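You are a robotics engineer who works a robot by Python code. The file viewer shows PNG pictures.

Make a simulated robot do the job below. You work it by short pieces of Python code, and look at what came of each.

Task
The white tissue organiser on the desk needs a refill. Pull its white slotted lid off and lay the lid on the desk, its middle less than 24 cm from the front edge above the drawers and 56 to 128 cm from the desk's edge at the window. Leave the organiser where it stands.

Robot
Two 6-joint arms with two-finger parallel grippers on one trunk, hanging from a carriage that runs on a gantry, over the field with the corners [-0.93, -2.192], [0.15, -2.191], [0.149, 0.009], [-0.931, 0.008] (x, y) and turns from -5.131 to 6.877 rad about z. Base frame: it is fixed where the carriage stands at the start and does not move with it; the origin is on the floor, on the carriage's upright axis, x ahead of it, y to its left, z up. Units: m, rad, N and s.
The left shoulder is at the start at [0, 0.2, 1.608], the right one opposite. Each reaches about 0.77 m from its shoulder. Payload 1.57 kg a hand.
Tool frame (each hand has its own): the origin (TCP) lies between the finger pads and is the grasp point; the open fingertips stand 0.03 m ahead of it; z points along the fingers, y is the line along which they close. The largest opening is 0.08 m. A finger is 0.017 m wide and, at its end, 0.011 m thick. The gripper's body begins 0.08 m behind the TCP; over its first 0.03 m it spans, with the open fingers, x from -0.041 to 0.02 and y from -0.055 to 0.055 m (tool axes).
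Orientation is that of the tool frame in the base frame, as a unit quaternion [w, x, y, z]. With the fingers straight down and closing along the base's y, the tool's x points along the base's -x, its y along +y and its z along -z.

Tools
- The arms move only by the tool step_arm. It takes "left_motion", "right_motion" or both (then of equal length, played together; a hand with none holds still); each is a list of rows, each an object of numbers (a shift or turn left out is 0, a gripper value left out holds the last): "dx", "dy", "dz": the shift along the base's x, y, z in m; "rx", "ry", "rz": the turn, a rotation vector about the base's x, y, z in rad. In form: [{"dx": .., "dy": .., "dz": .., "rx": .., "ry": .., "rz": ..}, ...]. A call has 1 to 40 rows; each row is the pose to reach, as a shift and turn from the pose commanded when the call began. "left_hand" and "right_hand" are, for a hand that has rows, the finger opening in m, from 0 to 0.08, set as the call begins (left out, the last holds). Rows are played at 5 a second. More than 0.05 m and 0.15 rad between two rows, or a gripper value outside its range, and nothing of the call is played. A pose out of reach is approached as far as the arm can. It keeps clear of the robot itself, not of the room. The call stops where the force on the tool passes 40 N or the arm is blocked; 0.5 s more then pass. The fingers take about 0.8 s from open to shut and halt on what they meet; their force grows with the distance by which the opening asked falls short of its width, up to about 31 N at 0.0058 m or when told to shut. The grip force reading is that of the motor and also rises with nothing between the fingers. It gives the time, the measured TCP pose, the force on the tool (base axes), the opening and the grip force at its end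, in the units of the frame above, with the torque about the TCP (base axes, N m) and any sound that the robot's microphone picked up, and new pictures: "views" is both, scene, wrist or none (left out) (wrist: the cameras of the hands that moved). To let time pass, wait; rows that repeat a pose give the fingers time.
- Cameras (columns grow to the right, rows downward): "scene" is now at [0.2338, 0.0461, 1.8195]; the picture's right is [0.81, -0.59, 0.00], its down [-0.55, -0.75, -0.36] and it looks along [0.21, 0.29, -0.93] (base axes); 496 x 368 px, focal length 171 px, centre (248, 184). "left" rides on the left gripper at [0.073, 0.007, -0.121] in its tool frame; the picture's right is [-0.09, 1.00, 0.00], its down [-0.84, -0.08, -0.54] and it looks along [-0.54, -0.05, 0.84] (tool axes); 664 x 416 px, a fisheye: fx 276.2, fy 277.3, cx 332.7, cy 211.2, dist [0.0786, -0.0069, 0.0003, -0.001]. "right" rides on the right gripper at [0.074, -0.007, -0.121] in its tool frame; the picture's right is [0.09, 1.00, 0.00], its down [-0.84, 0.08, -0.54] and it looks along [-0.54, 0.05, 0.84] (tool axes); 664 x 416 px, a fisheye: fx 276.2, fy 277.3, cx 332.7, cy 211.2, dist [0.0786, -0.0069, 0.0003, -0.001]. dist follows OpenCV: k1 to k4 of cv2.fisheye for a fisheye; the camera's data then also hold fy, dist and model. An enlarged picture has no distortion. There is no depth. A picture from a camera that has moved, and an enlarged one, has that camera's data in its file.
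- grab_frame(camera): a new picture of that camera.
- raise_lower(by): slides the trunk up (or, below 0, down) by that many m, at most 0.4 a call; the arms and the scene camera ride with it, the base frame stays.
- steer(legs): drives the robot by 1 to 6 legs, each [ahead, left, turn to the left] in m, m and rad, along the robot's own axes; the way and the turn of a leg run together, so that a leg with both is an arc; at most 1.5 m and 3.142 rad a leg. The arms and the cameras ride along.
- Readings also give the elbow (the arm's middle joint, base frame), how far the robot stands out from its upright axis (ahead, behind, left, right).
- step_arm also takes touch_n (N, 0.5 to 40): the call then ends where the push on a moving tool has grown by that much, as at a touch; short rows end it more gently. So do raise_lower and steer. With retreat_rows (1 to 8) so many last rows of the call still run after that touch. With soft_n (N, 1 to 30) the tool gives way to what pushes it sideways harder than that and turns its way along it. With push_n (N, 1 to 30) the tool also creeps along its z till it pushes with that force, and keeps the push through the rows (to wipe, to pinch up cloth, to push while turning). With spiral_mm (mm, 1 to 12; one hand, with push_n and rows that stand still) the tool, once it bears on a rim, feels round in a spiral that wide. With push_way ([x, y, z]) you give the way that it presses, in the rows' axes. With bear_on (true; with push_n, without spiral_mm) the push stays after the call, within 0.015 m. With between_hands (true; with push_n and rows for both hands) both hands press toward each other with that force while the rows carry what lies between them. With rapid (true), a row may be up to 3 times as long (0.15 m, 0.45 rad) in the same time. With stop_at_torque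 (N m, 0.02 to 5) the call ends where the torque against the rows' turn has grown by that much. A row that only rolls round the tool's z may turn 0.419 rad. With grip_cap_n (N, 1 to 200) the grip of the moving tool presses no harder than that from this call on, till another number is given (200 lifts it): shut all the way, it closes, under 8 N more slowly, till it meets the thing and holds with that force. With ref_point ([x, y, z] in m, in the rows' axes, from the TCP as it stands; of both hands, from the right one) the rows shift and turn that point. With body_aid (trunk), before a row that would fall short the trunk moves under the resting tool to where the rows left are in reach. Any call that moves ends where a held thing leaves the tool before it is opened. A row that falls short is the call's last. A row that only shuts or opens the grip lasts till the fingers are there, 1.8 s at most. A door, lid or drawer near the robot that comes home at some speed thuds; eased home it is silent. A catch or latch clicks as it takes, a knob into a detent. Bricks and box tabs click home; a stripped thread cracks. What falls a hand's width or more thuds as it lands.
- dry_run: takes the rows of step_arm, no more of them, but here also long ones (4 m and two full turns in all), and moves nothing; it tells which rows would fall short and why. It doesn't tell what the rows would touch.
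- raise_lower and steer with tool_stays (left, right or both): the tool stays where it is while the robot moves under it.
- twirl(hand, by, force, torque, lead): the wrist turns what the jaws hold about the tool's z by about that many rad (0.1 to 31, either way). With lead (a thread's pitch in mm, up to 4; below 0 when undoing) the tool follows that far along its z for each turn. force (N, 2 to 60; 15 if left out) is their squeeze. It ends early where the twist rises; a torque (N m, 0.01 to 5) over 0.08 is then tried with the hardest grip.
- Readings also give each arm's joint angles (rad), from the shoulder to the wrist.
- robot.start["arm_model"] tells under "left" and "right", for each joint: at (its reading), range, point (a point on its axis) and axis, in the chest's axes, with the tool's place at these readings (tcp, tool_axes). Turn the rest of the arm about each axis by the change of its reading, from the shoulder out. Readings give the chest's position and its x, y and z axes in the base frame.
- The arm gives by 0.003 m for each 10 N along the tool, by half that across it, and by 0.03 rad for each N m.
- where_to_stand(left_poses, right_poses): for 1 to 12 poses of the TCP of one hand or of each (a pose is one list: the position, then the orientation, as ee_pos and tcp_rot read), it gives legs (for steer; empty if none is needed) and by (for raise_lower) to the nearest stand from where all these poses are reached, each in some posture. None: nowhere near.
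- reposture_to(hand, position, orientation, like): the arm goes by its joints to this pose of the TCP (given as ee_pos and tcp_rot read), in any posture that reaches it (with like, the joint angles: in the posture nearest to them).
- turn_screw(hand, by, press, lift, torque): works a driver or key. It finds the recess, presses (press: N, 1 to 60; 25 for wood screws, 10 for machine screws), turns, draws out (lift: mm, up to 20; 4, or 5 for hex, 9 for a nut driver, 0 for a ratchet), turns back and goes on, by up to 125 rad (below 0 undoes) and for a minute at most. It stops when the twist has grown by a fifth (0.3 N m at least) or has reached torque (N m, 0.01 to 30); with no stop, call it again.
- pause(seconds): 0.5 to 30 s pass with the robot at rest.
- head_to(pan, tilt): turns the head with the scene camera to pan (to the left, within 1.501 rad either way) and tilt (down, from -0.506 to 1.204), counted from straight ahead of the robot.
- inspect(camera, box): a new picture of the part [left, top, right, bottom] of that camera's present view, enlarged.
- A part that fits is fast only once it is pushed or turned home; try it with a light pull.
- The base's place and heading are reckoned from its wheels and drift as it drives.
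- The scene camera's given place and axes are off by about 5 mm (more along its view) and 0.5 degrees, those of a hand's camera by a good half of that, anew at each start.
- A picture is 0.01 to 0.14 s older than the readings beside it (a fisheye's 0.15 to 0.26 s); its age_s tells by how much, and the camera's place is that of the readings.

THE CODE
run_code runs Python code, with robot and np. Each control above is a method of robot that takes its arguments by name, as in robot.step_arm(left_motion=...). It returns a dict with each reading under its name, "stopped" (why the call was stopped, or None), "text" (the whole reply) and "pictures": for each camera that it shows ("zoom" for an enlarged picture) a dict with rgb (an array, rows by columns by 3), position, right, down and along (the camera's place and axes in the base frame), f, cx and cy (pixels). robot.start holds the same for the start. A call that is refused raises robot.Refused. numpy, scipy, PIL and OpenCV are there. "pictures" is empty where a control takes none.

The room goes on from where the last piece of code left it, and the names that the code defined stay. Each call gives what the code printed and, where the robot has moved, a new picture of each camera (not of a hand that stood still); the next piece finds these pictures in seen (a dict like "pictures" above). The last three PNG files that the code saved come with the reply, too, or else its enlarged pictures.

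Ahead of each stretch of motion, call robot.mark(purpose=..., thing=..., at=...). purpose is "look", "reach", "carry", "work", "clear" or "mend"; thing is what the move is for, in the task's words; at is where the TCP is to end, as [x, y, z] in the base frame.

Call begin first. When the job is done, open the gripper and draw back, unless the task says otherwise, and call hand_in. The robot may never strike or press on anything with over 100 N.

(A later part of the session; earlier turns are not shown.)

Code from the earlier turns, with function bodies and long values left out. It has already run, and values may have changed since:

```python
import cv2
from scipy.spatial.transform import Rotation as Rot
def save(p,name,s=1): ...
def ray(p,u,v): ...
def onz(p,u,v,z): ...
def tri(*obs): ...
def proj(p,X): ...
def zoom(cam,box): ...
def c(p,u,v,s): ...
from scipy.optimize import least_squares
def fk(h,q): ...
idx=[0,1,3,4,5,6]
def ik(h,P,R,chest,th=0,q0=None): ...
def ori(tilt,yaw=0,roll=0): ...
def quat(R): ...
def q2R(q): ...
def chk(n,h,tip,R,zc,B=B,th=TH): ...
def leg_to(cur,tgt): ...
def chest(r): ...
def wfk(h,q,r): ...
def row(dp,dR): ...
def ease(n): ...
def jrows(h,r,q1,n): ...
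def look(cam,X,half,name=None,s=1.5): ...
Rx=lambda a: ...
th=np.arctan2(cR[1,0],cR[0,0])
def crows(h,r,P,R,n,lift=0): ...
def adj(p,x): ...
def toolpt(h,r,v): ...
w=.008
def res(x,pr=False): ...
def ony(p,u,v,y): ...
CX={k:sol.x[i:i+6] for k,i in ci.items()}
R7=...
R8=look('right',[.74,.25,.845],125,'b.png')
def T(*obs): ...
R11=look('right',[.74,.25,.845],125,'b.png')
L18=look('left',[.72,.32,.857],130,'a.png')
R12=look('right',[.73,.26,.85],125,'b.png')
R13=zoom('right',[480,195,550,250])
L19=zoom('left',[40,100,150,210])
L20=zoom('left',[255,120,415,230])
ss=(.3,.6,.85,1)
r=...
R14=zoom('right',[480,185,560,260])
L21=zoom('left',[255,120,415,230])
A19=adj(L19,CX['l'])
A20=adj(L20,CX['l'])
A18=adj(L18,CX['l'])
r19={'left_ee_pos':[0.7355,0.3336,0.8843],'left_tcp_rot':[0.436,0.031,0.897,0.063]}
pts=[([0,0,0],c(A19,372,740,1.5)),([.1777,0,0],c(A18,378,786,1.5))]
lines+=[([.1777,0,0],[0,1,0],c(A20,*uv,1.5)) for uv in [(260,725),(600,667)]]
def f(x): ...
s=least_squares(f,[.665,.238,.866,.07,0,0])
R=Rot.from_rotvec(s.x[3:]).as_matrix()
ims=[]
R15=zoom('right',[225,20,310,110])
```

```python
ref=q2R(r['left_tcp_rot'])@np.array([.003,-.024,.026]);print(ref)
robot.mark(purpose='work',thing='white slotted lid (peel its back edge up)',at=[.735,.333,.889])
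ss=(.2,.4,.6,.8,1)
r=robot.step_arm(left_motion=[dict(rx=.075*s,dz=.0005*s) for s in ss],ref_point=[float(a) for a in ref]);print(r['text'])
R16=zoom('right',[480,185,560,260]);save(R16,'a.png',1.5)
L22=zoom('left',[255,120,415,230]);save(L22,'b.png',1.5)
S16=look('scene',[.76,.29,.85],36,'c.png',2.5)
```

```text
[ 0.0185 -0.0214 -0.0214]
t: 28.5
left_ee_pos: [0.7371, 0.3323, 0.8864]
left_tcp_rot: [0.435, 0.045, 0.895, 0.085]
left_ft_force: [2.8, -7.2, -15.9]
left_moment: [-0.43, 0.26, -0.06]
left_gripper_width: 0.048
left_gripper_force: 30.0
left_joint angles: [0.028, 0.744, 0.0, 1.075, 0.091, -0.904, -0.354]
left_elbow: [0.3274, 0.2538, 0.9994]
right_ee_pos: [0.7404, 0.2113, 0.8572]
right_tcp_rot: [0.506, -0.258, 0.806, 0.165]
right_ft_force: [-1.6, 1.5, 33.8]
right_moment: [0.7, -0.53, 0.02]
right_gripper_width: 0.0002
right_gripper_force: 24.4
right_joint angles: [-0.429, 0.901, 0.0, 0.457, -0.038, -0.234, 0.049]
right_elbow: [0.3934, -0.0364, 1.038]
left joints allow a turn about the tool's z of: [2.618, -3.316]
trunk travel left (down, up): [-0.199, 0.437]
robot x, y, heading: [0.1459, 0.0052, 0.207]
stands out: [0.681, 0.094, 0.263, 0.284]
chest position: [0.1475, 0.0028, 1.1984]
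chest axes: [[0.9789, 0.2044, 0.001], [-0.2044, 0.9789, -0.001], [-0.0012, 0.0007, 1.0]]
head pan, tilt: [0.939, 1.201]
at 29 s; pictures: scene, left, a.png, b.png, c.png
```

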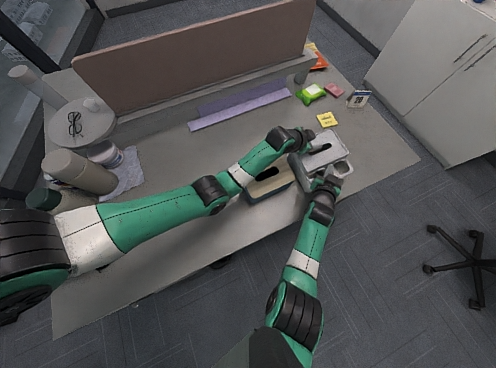

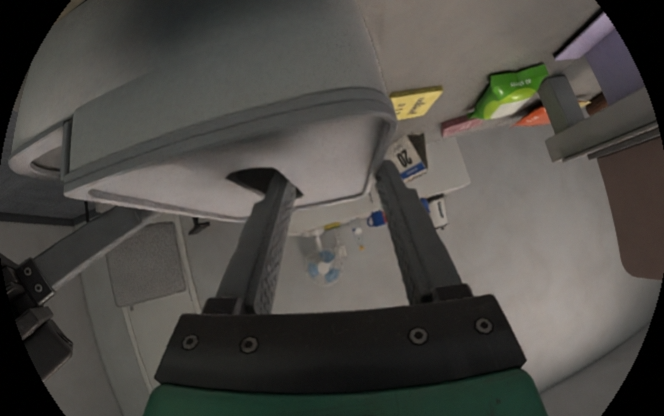

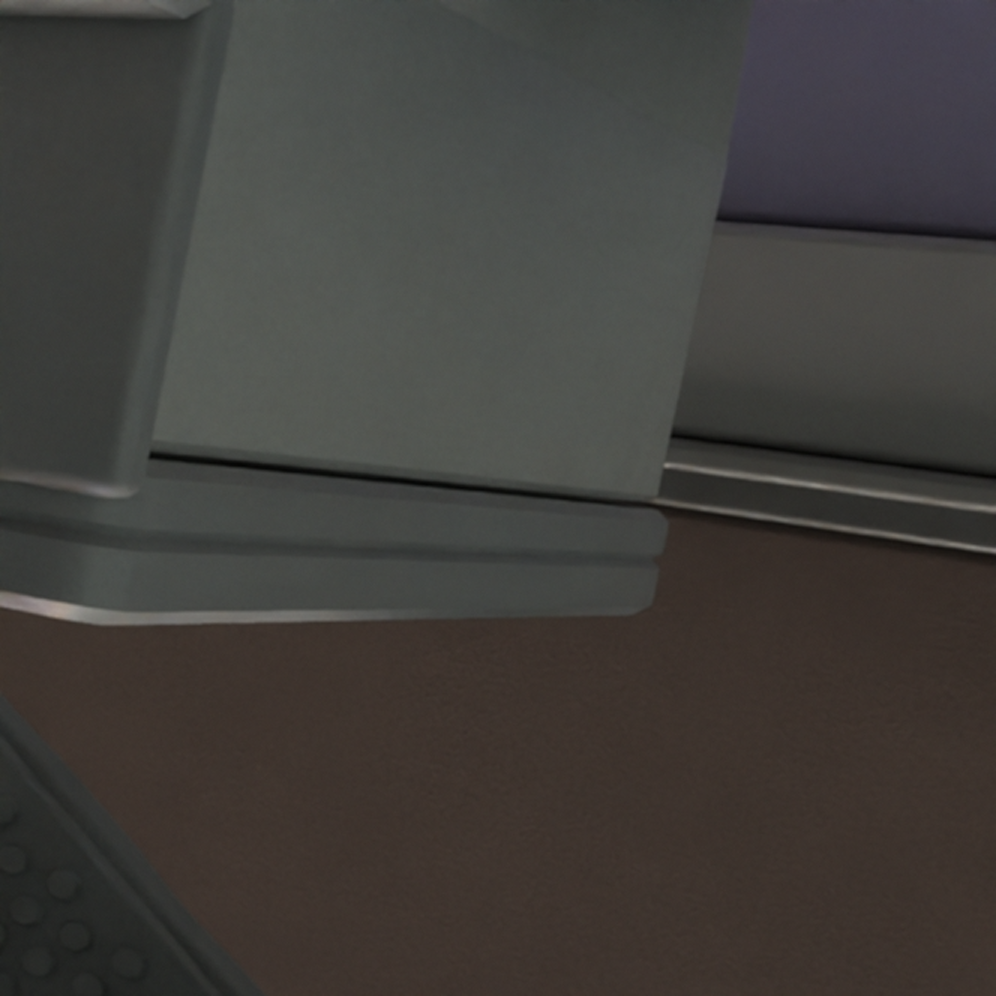

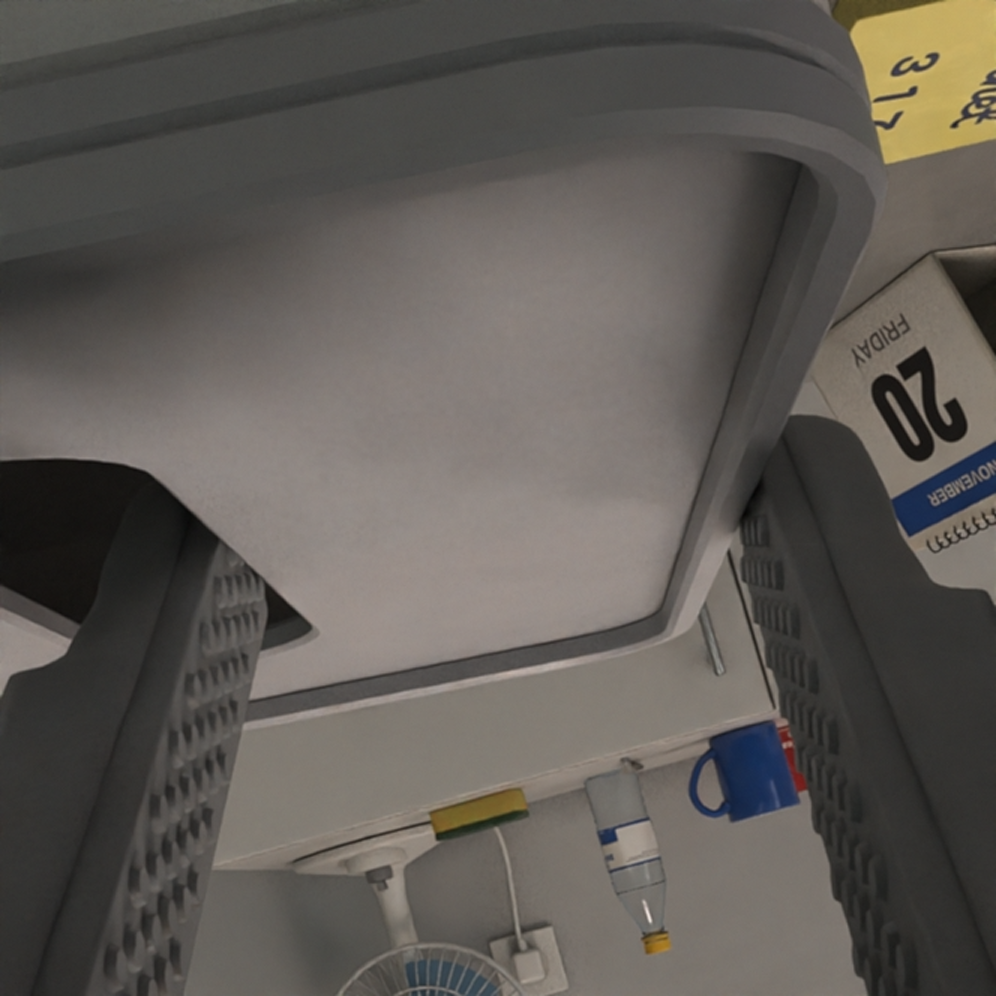

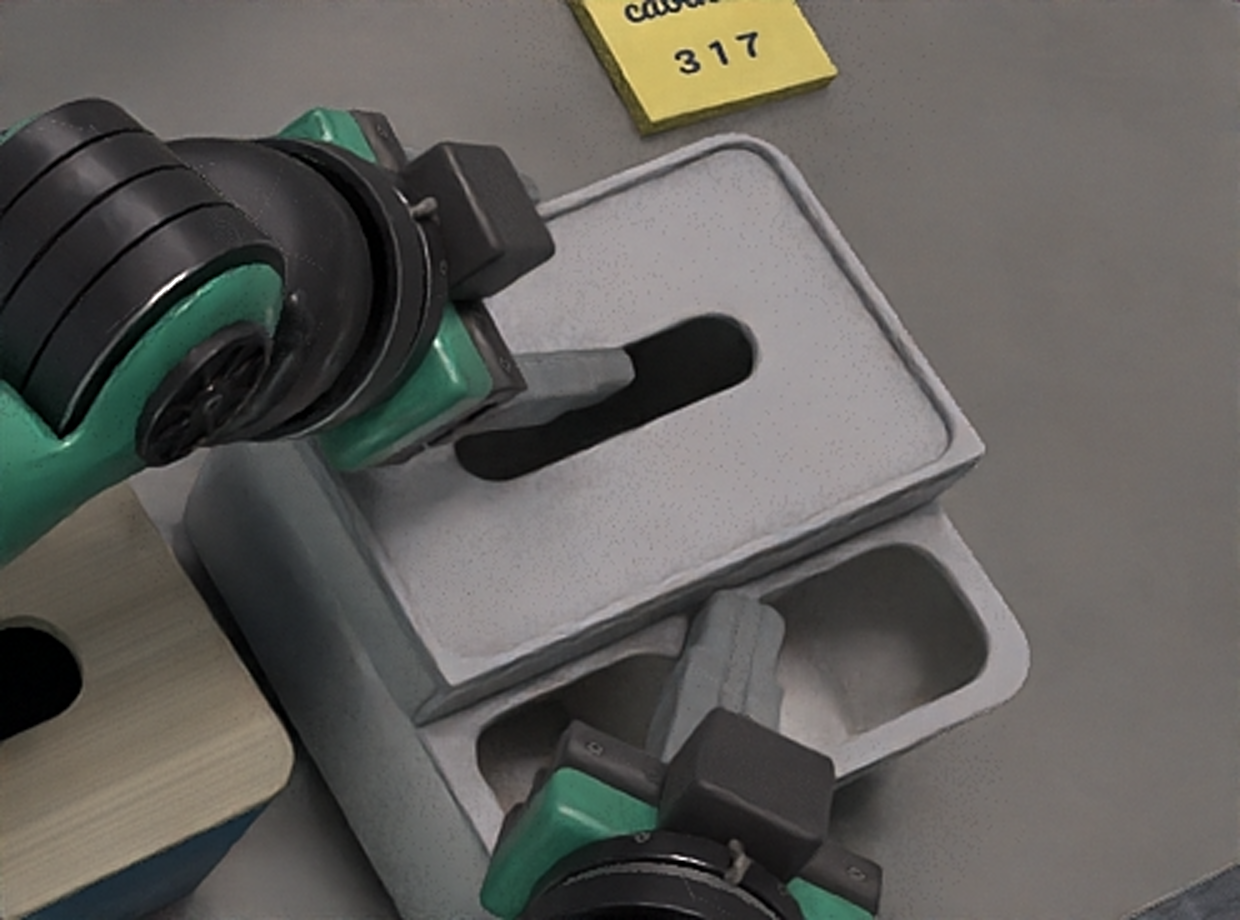

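```python
r19.update({'right_ee_pos':[0.7404,0.2115,0.8568],'right_tcp_rot':[0.503,-0.258,0.809,0.161]})
for n,v in [('up+y',[-.0085,.011,.03]),('low+y',[.0085,.011,.03]),('low-y',[.0085,-.011,.03]),('step',[-.0085,.015,.008])]:
    print(n,R.T@(toolpt('right',r19,v)-s.x[:3]))
S17=look('scene',[.755,.232,.845],14,'a.png',2.2)
R17=zoom('right',[295,135,385,215]);save(np.clip(R17['rgb'][::-1,::-1]*1.8,0,255).astype(np.uint8),'b.png',1.5)
R18=zoom('right',[470,140,530,240]);save(np.clip(R18['rgb'][::-1,::-1]*1.8,0,255).astype(np.uint8),'c.png',1.5)
```

```text
up+y [ 0.0948 -0.0025 -0.0159]
low+y [ 0.0887 -0.0078 -0.0309]
low-y [ 0.1017 -0.0255 -0.0299]
step [ 0.0765 -0.0103 -0.0057]
at 29 s; pictures: a.png, b.png, c.png
```

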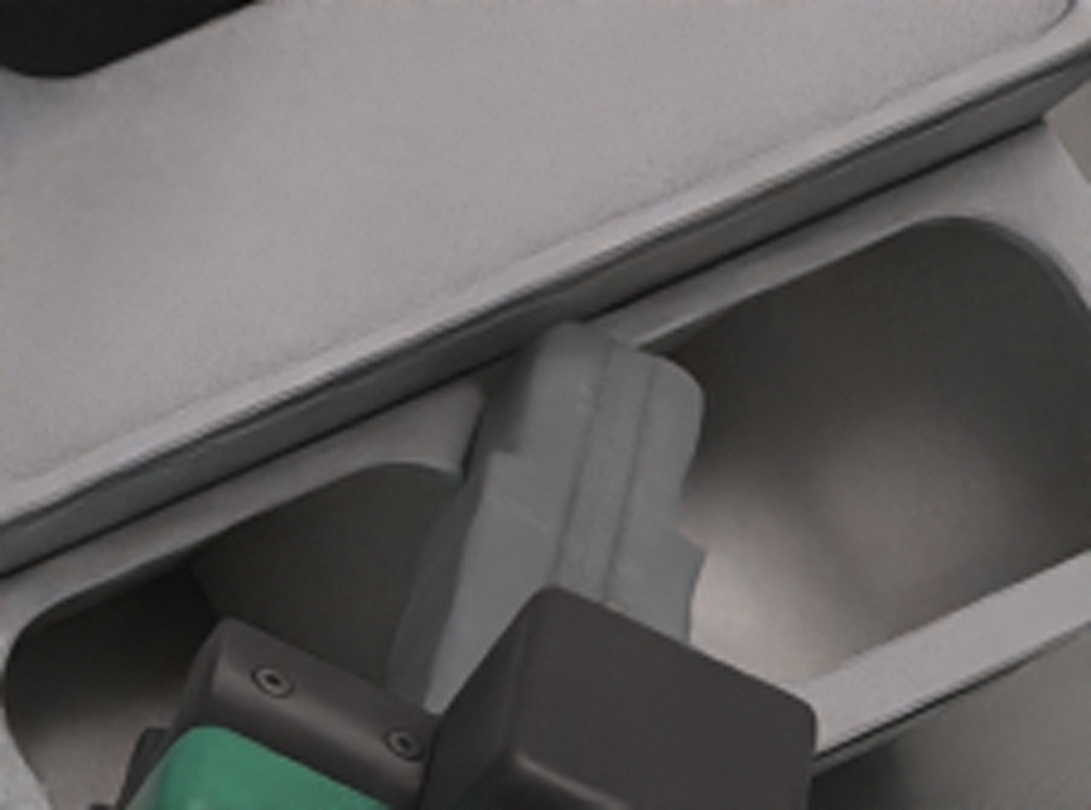

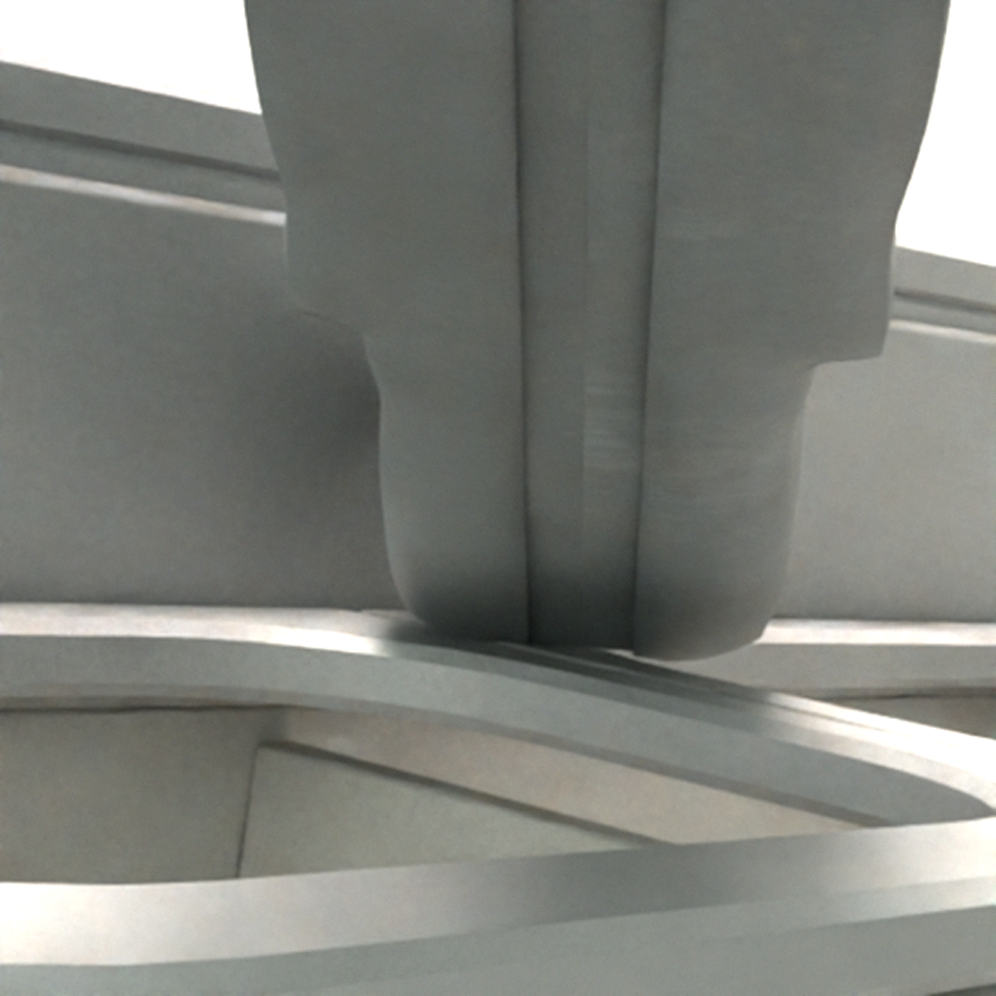

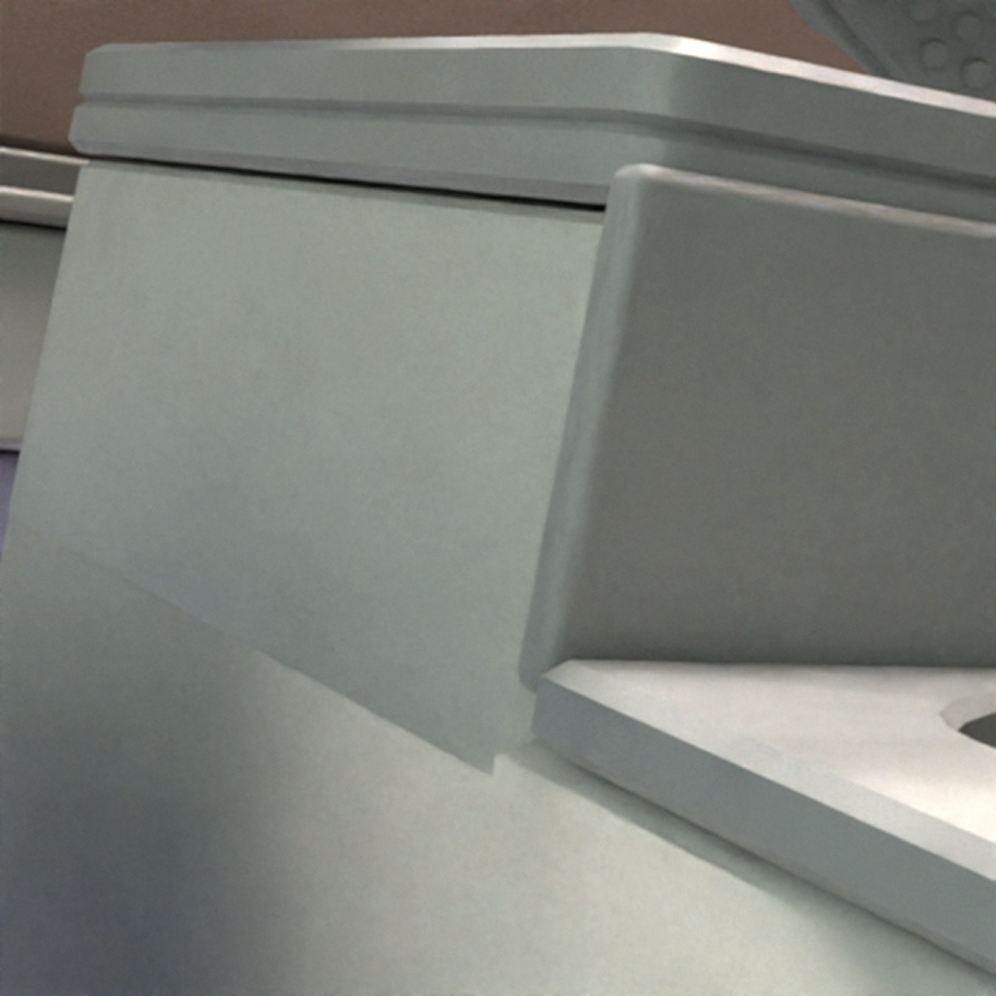

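```python
ref=q2R(r['left_tcp_rot'])@np.array([.003,0,.027])
def about(ref,shift,rv):
    Rr=Rot.from_rotvec(rv).as_matrix();return row(np.array(shift)+ref-Rr@ref,Rr)
robot.mark(purpose='work',thing='white slotted lid (pull it off)',at=[.736,.338,.898])
ss=(.25,.5,.75,1)
r=robot.step_arm(left_motion=[about(ref,np.array([-.001,.002,.004])*k,[-.04*k,0,0]) for k in ss],right_motion=[dict(dz=-.0015*k,dy=-.003*k,dx=-.001*k) for k in ss]);print(r['text'])
R19=zoom('right',[480,185,560,260]);save(R19,'a.png',1.5)
L23=zoom('left',[255,120,415,230]);save(L23,'b.png',1.5)
S18=look('scene',[.76,.29,.85],36,'c.png',2.5)
```

```text
t: 29.8
left_ee_pos: [0.7347, 0.3341, 0.8895]
left_tcp_rot: [0.433, 0.041, 0.897, 0.075]
left_ft_force: [0.7, -13.7, -19.0]
left_moment: [0.02, 0.28, -0.21]
left_gripper_width: 0.0482
left_gripper_force: 30.9
left_joint angles: [0.035, 0.745, 0.0, 1.084, 0.117, -0.927, -0.36]
left_elbow: [0.3296, 0.2548, 1.0012]
right_ee_pos: [0.7384, 0.2131, 0.8581]
right_tcp_rot: [0.509, -0.257, 0.804, 0.168]
right_ft_force: [-0.7, 10.2, 35.6]
right_moment: [0.85, -0.54, 0.08]
right_gripper_width: 0.0002
right_gripper_force: 24.5
right_joint angles: [-0.428, 0.878, 0.0, 0.503, -0.01, -0.25, 0.023]
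right_elbow: [0.393, -0.0377, 1.0326]
left joints allow a turn about the tool's z of: [2.618, -3.316]
right joints allow a turn about the tool's z of: [2.967, -2.967]
trunk travel left (down, up): [-0.199, 0.437]
robot x, y, heading: [0.1458, 0.0052, 0.207]
stands out: [0.68, 0.094, 0.264, 0.284]
chest position: [0.1473, 0.0033, 1.1984]
chest axes: [[0.9789, 0.2044, 0.001], [-0.2044, 0.9789, -0.0005], [-0.0011, 0.0003, 1.0]]
head pan, tilt: [0.939, 1.201]
at 30 s; pictures: scene, a.png, b.png, c.png
```

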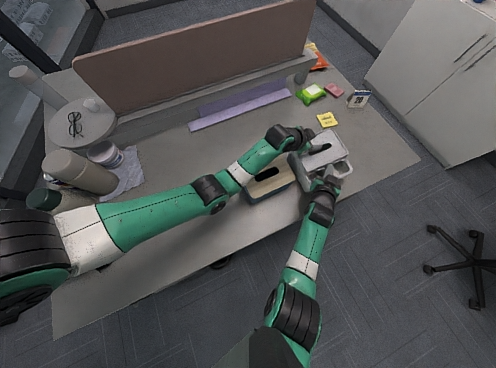

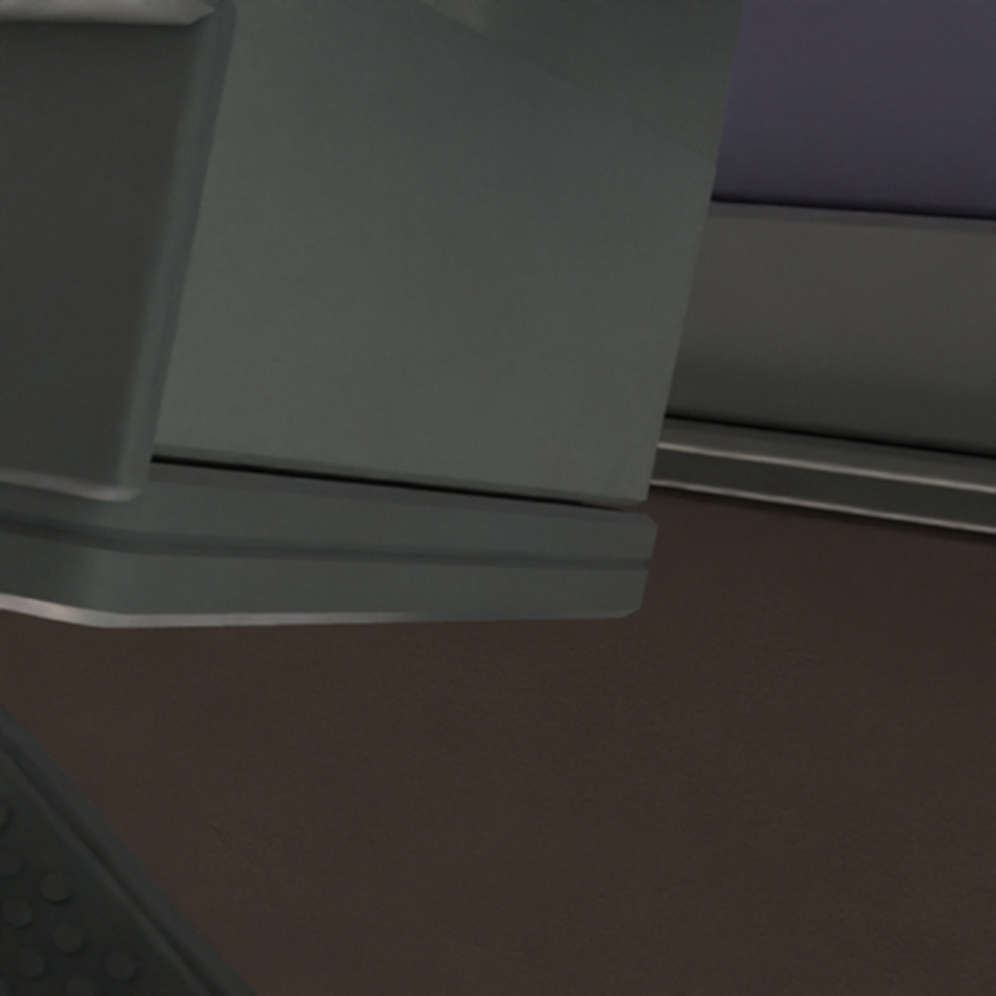

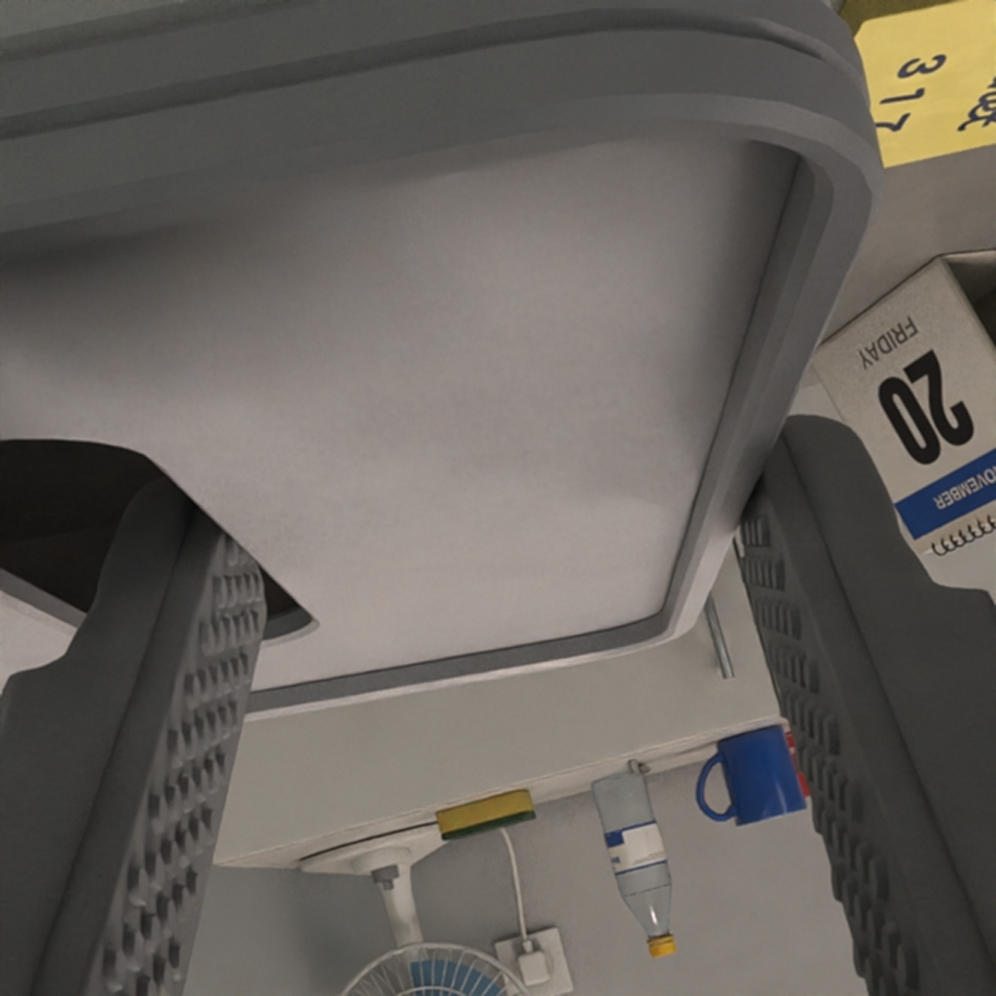

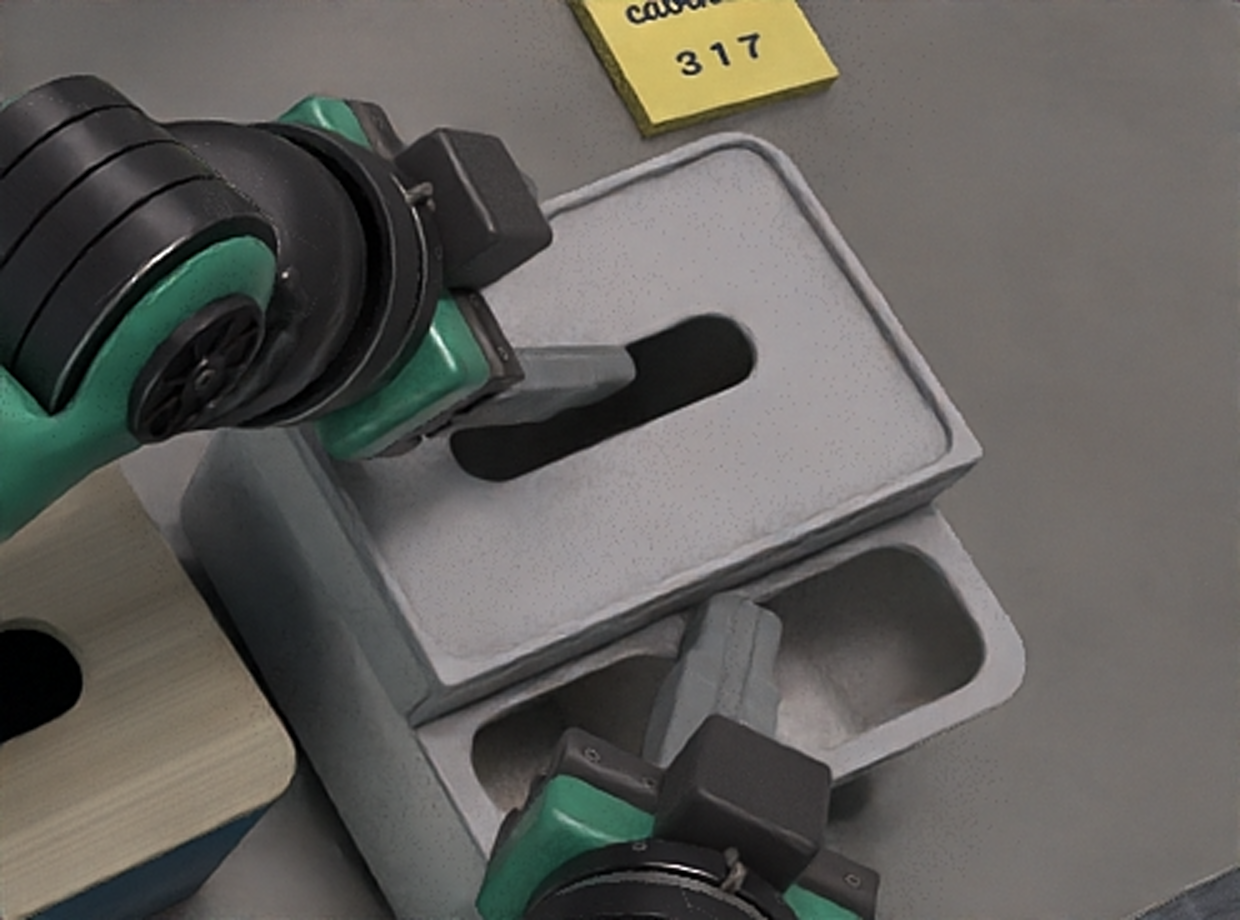

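```python
ref=q2R(r['left_tcp_rot'])@np.array([.003,0,.027])
robot.mark(purpose='mend',thing='tissue organiser (set it flat again)',at=[.735,.3365,.876])
sl=(.15,.38,.62,.84,.96,1);sr=(.1,.25,.45,.65,.85,1)
r=robot.step_arm(left_motion=[about(ref,np.array([.001,-.0045,-.0225])*k,[-.08*k,0,0]) for k in sl],right_motion=[dict(dz=.016*k,dy=.002*k,dx=.001*k) for k in sr]);print(r['text'])
print('tip',toolpt('right',r,[w,0,.03]))
R20=look('right',[.73,.26,.85],125,'a.png')
L24=zoom('left',[255,120,415,230]);save(L24,'b.png',1.5)
S19=look('scene',[.76,.29,.85],36,'c.png',2.5)
```

```text
t: 31.5
left_ee_pos: [0.7353, 0.3381, 0.879]
left_tcp_rot: [0.443, 0.021, 0.896, 0.041]
left_ft_force: [-1.7, 2.6, -0.3]
left_moment: [-0.14, 0.31, -0.29]
left_gripper_width: 0.0482
left_gripper_force: 31.0
left_joint angles: [0.065, 0.757, 0.0, 1.009, 0.213, -0.867, -0.379]
left_elbow: [0.3307, 0.2634, 1.0038]
right_ee_pos: [0.7321, 0.2067, 0.8568]
right_tcp_rot: [0.489, -0.262, 0.817, 0.155]
right_ft_force: [0.4, -0.6, 8.0]
right_moment: [0.07, -0.13, 0.03]
right_gripper_width: 0.0002
right_gripper_force: 23.9
right_joint angles: [-0.424, 0.836, 0.0, 0.632, -0.028, -0.393, 0.028]
right_elbow: [0.3836, -0.045, 1.0205]
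left joints allow a turn about the tool's z of: [2.618, -3.316]
right joints allow a turn about the tool's z of: [2.967, -2.967]
trunk travel left (down, up): [-0.199, 0.437]
robot x, y, heading: [0.1459, 0.0052, 0.207]
stands out: [0.682, 0.094, 0.274, 0.283]
chest position: [0.1458, 0.0049, 1.1991]
chest axes: [[0.9789, 0.2044, 0.0003], [-0.2044, 0.9789, 0.0003], [-0.0002, -0.0004, 1.0]]
head pan, tilt: [0.939, 1.201]
tip [0.7506 0.2198 0.8356]
at 31 s; pictures: scene, right, left, a.png, b.png, c.png
```

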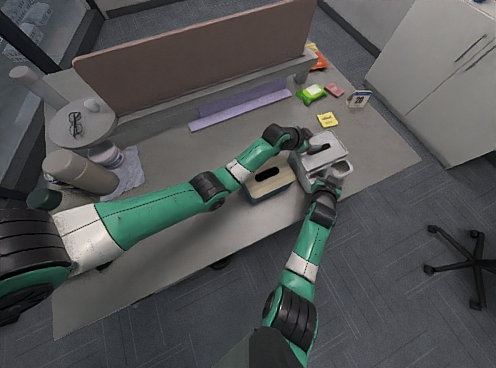

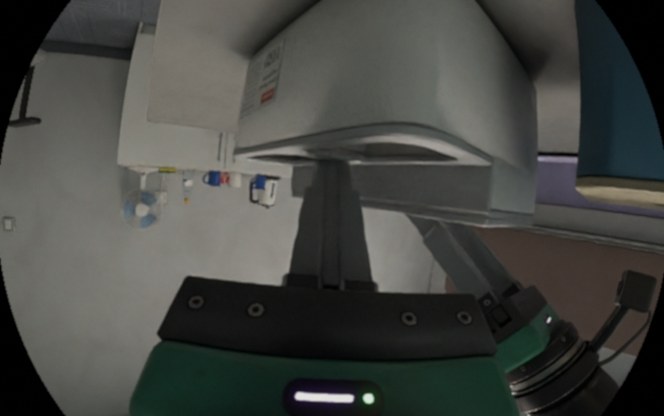

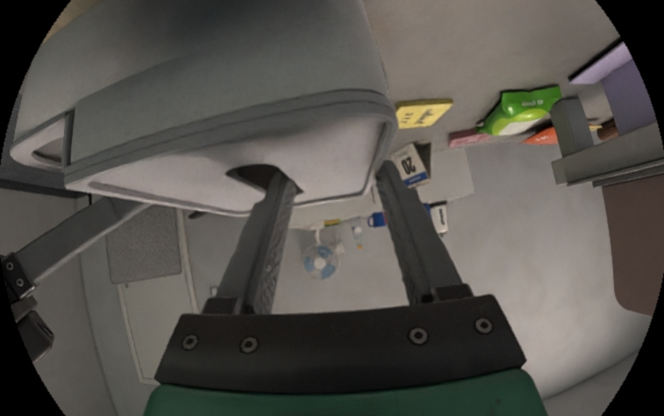

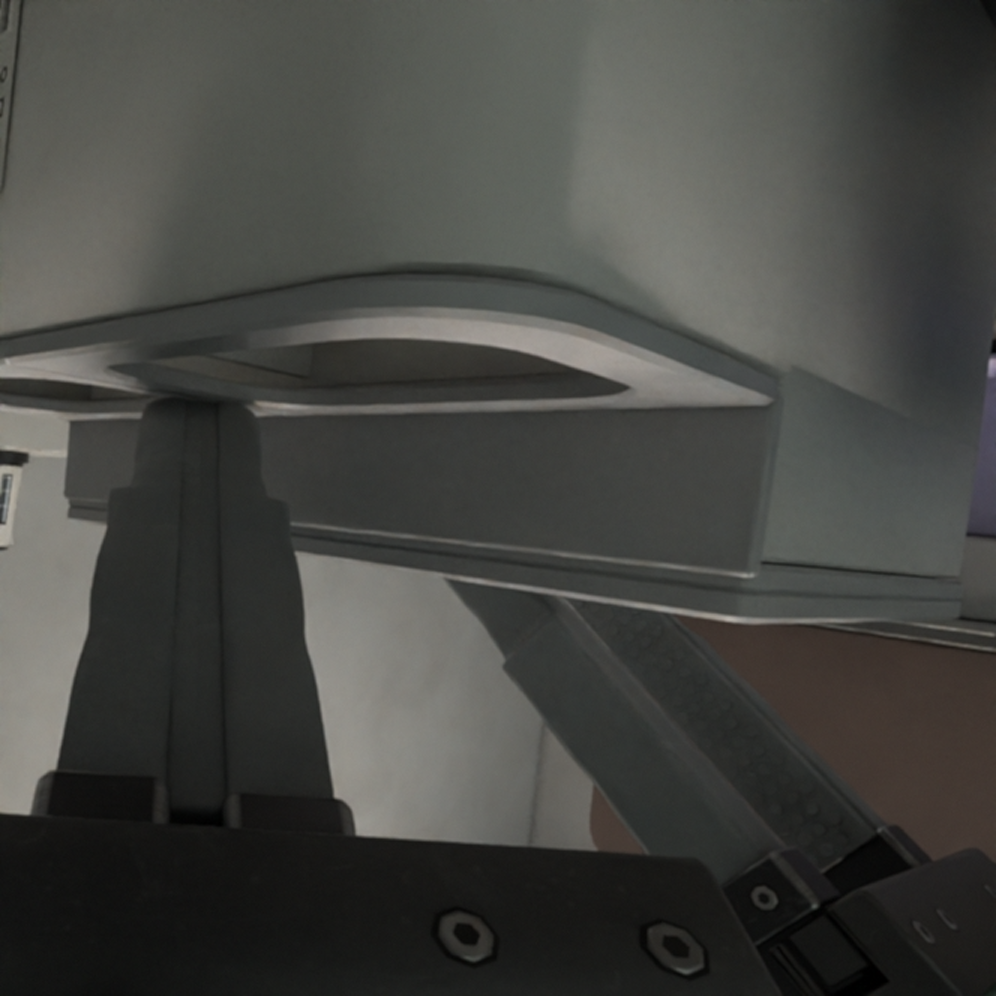

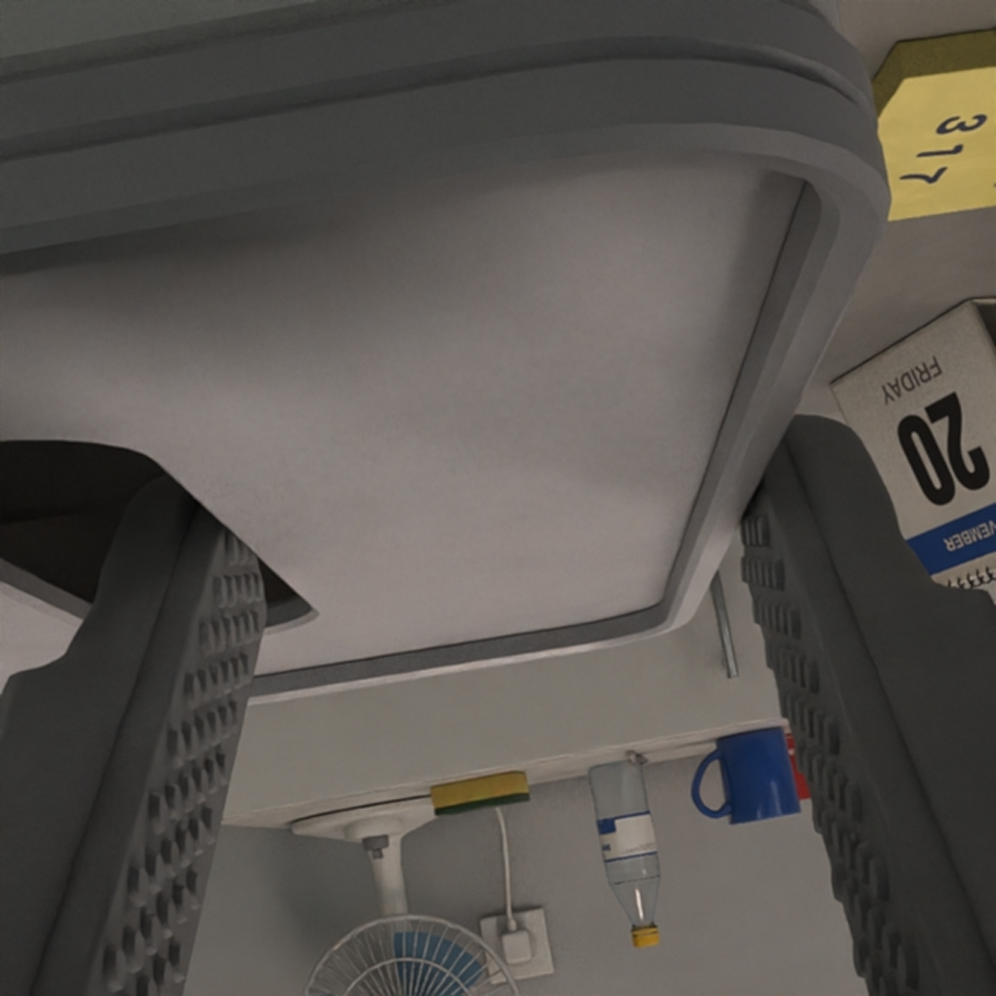

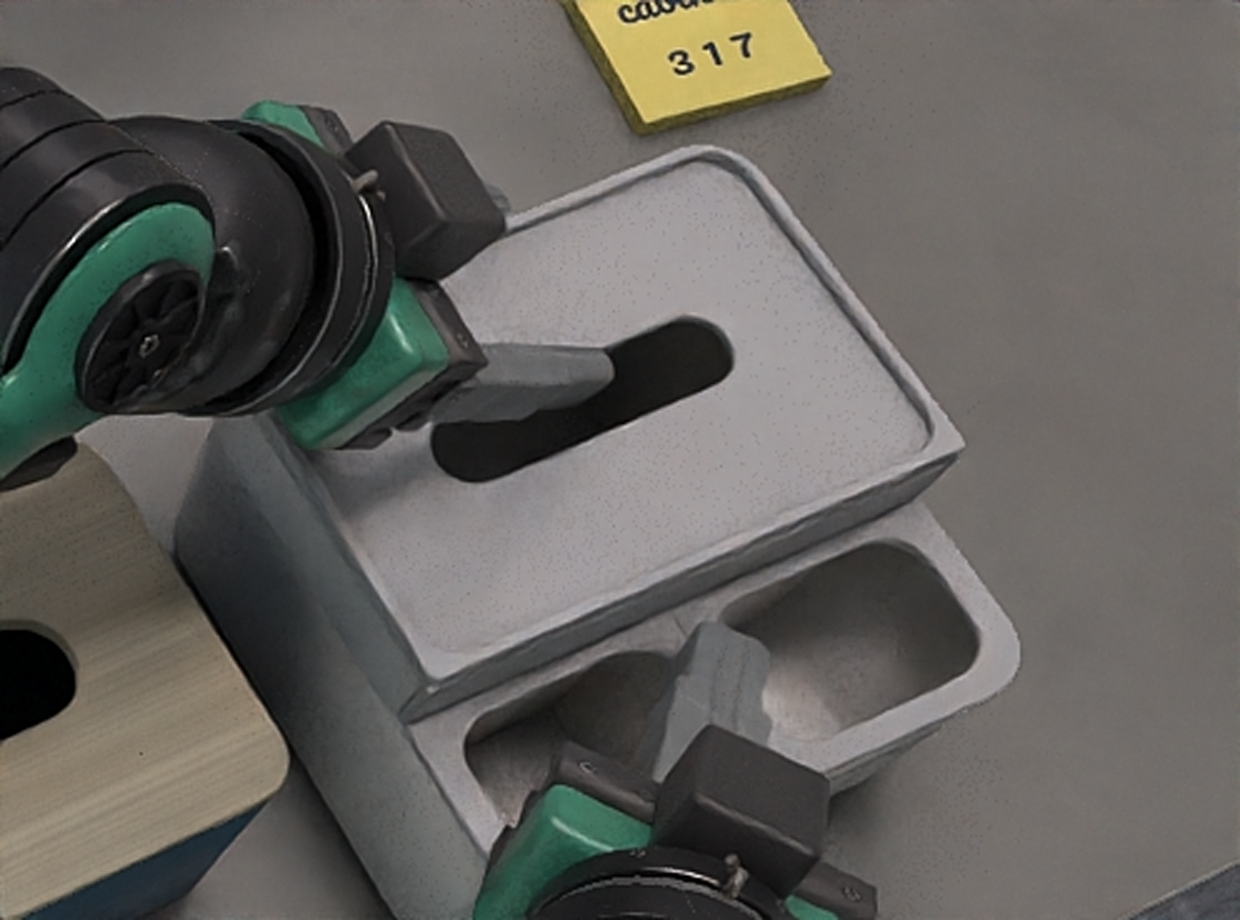

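```python
print('fn',*T(('r',R20,742,622),('s',S19,431,681)),onz(*c(adj(S19,CX['s']),964,445,2.5),.8635))
RRn=q2R(r['right_tcp_rot'])
for xt in (.775,.785,.795):
  for rl,rr in ((0,0),(-.06,0),(-.06,.25)):
    RL2=Rx(rl)@ori(.92);P=np.array([xt,.269,.851])-.03*RL2[:,2]
    RR3=RRn@Rot.from_euler('z',-rr).as_matrix()
    Pr=toolpt('right',r,[w,.008,.03])-RR3@[w,.008,.03]
    print(xt,rl,rr,RR3[2,1].round(2),ik('left',P,RL2,chest(r)[0],th)[0][idx],robot.dry_run(left_motion=crows('left',r,P,RL2,5),right_motion=crows('right',r,Pr,RR3,5))['text'])
L25=zoom('left',[0,170,170,400]);save(L25,'a.png',1.3)
R21=zoom('right',[400,190,664,416]);save(R21,'b.png',1.3)
S20=look('scene',[.68,.24,.88],55,'c.png',2.5)
```

```text
fn [0.6636 0.2437 0.8638] [0.000696825292395918, 0.000696825292395872] [0.8416 0.2444 0.8635]
0.775 0 0 -0.0 [-0.0598  0.7691  0.9463  0.161  -0.807  -0.2009] every row is in reach
0.775 -0.06 0 -0.0 [-0.0405  0.7766  0.9303  0.2325 -0.8099 -0.2154] every row is in reach
0.775 -0.06 0.25 -0.22 [-0.0405  0.7766  0.9303  0.2325 -0.8099 -0.2154] every row is in reach
0.785 0 0 -0.0 [-0.0629  0.8234  0.8371  0.1667 -0.7524 -0.2094] every row is in reach
0.785 -0.06 0 -0.0 [-0.0439  0.832   0.8185  0.2421 -0.7543 -0.2295] every row is in reach
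0.785 -0.06 0.25 -0.22 [-0.0439  0.832   0.8185  0.2421 -0.7543 -0.2295] every row is in reach
0.795 0 0 -0.0 [-0.0658  0.8887  0.7026  0.1768 -0.6837 -0.223 ] every row is in reach
0.795 -0.06 0 -0.0 [-0.0472  0.8995  0.6788  0.2588 -0.6836 -0.2519] every row is in reach
0.795 -0.06 0.25 -0.22 [-0.0472  0.8995  0.6788  0.2588 -0.6836 -0.2519] every row is in reach
at 31 s; pictures: scene, a.png, b.png, c.png
```

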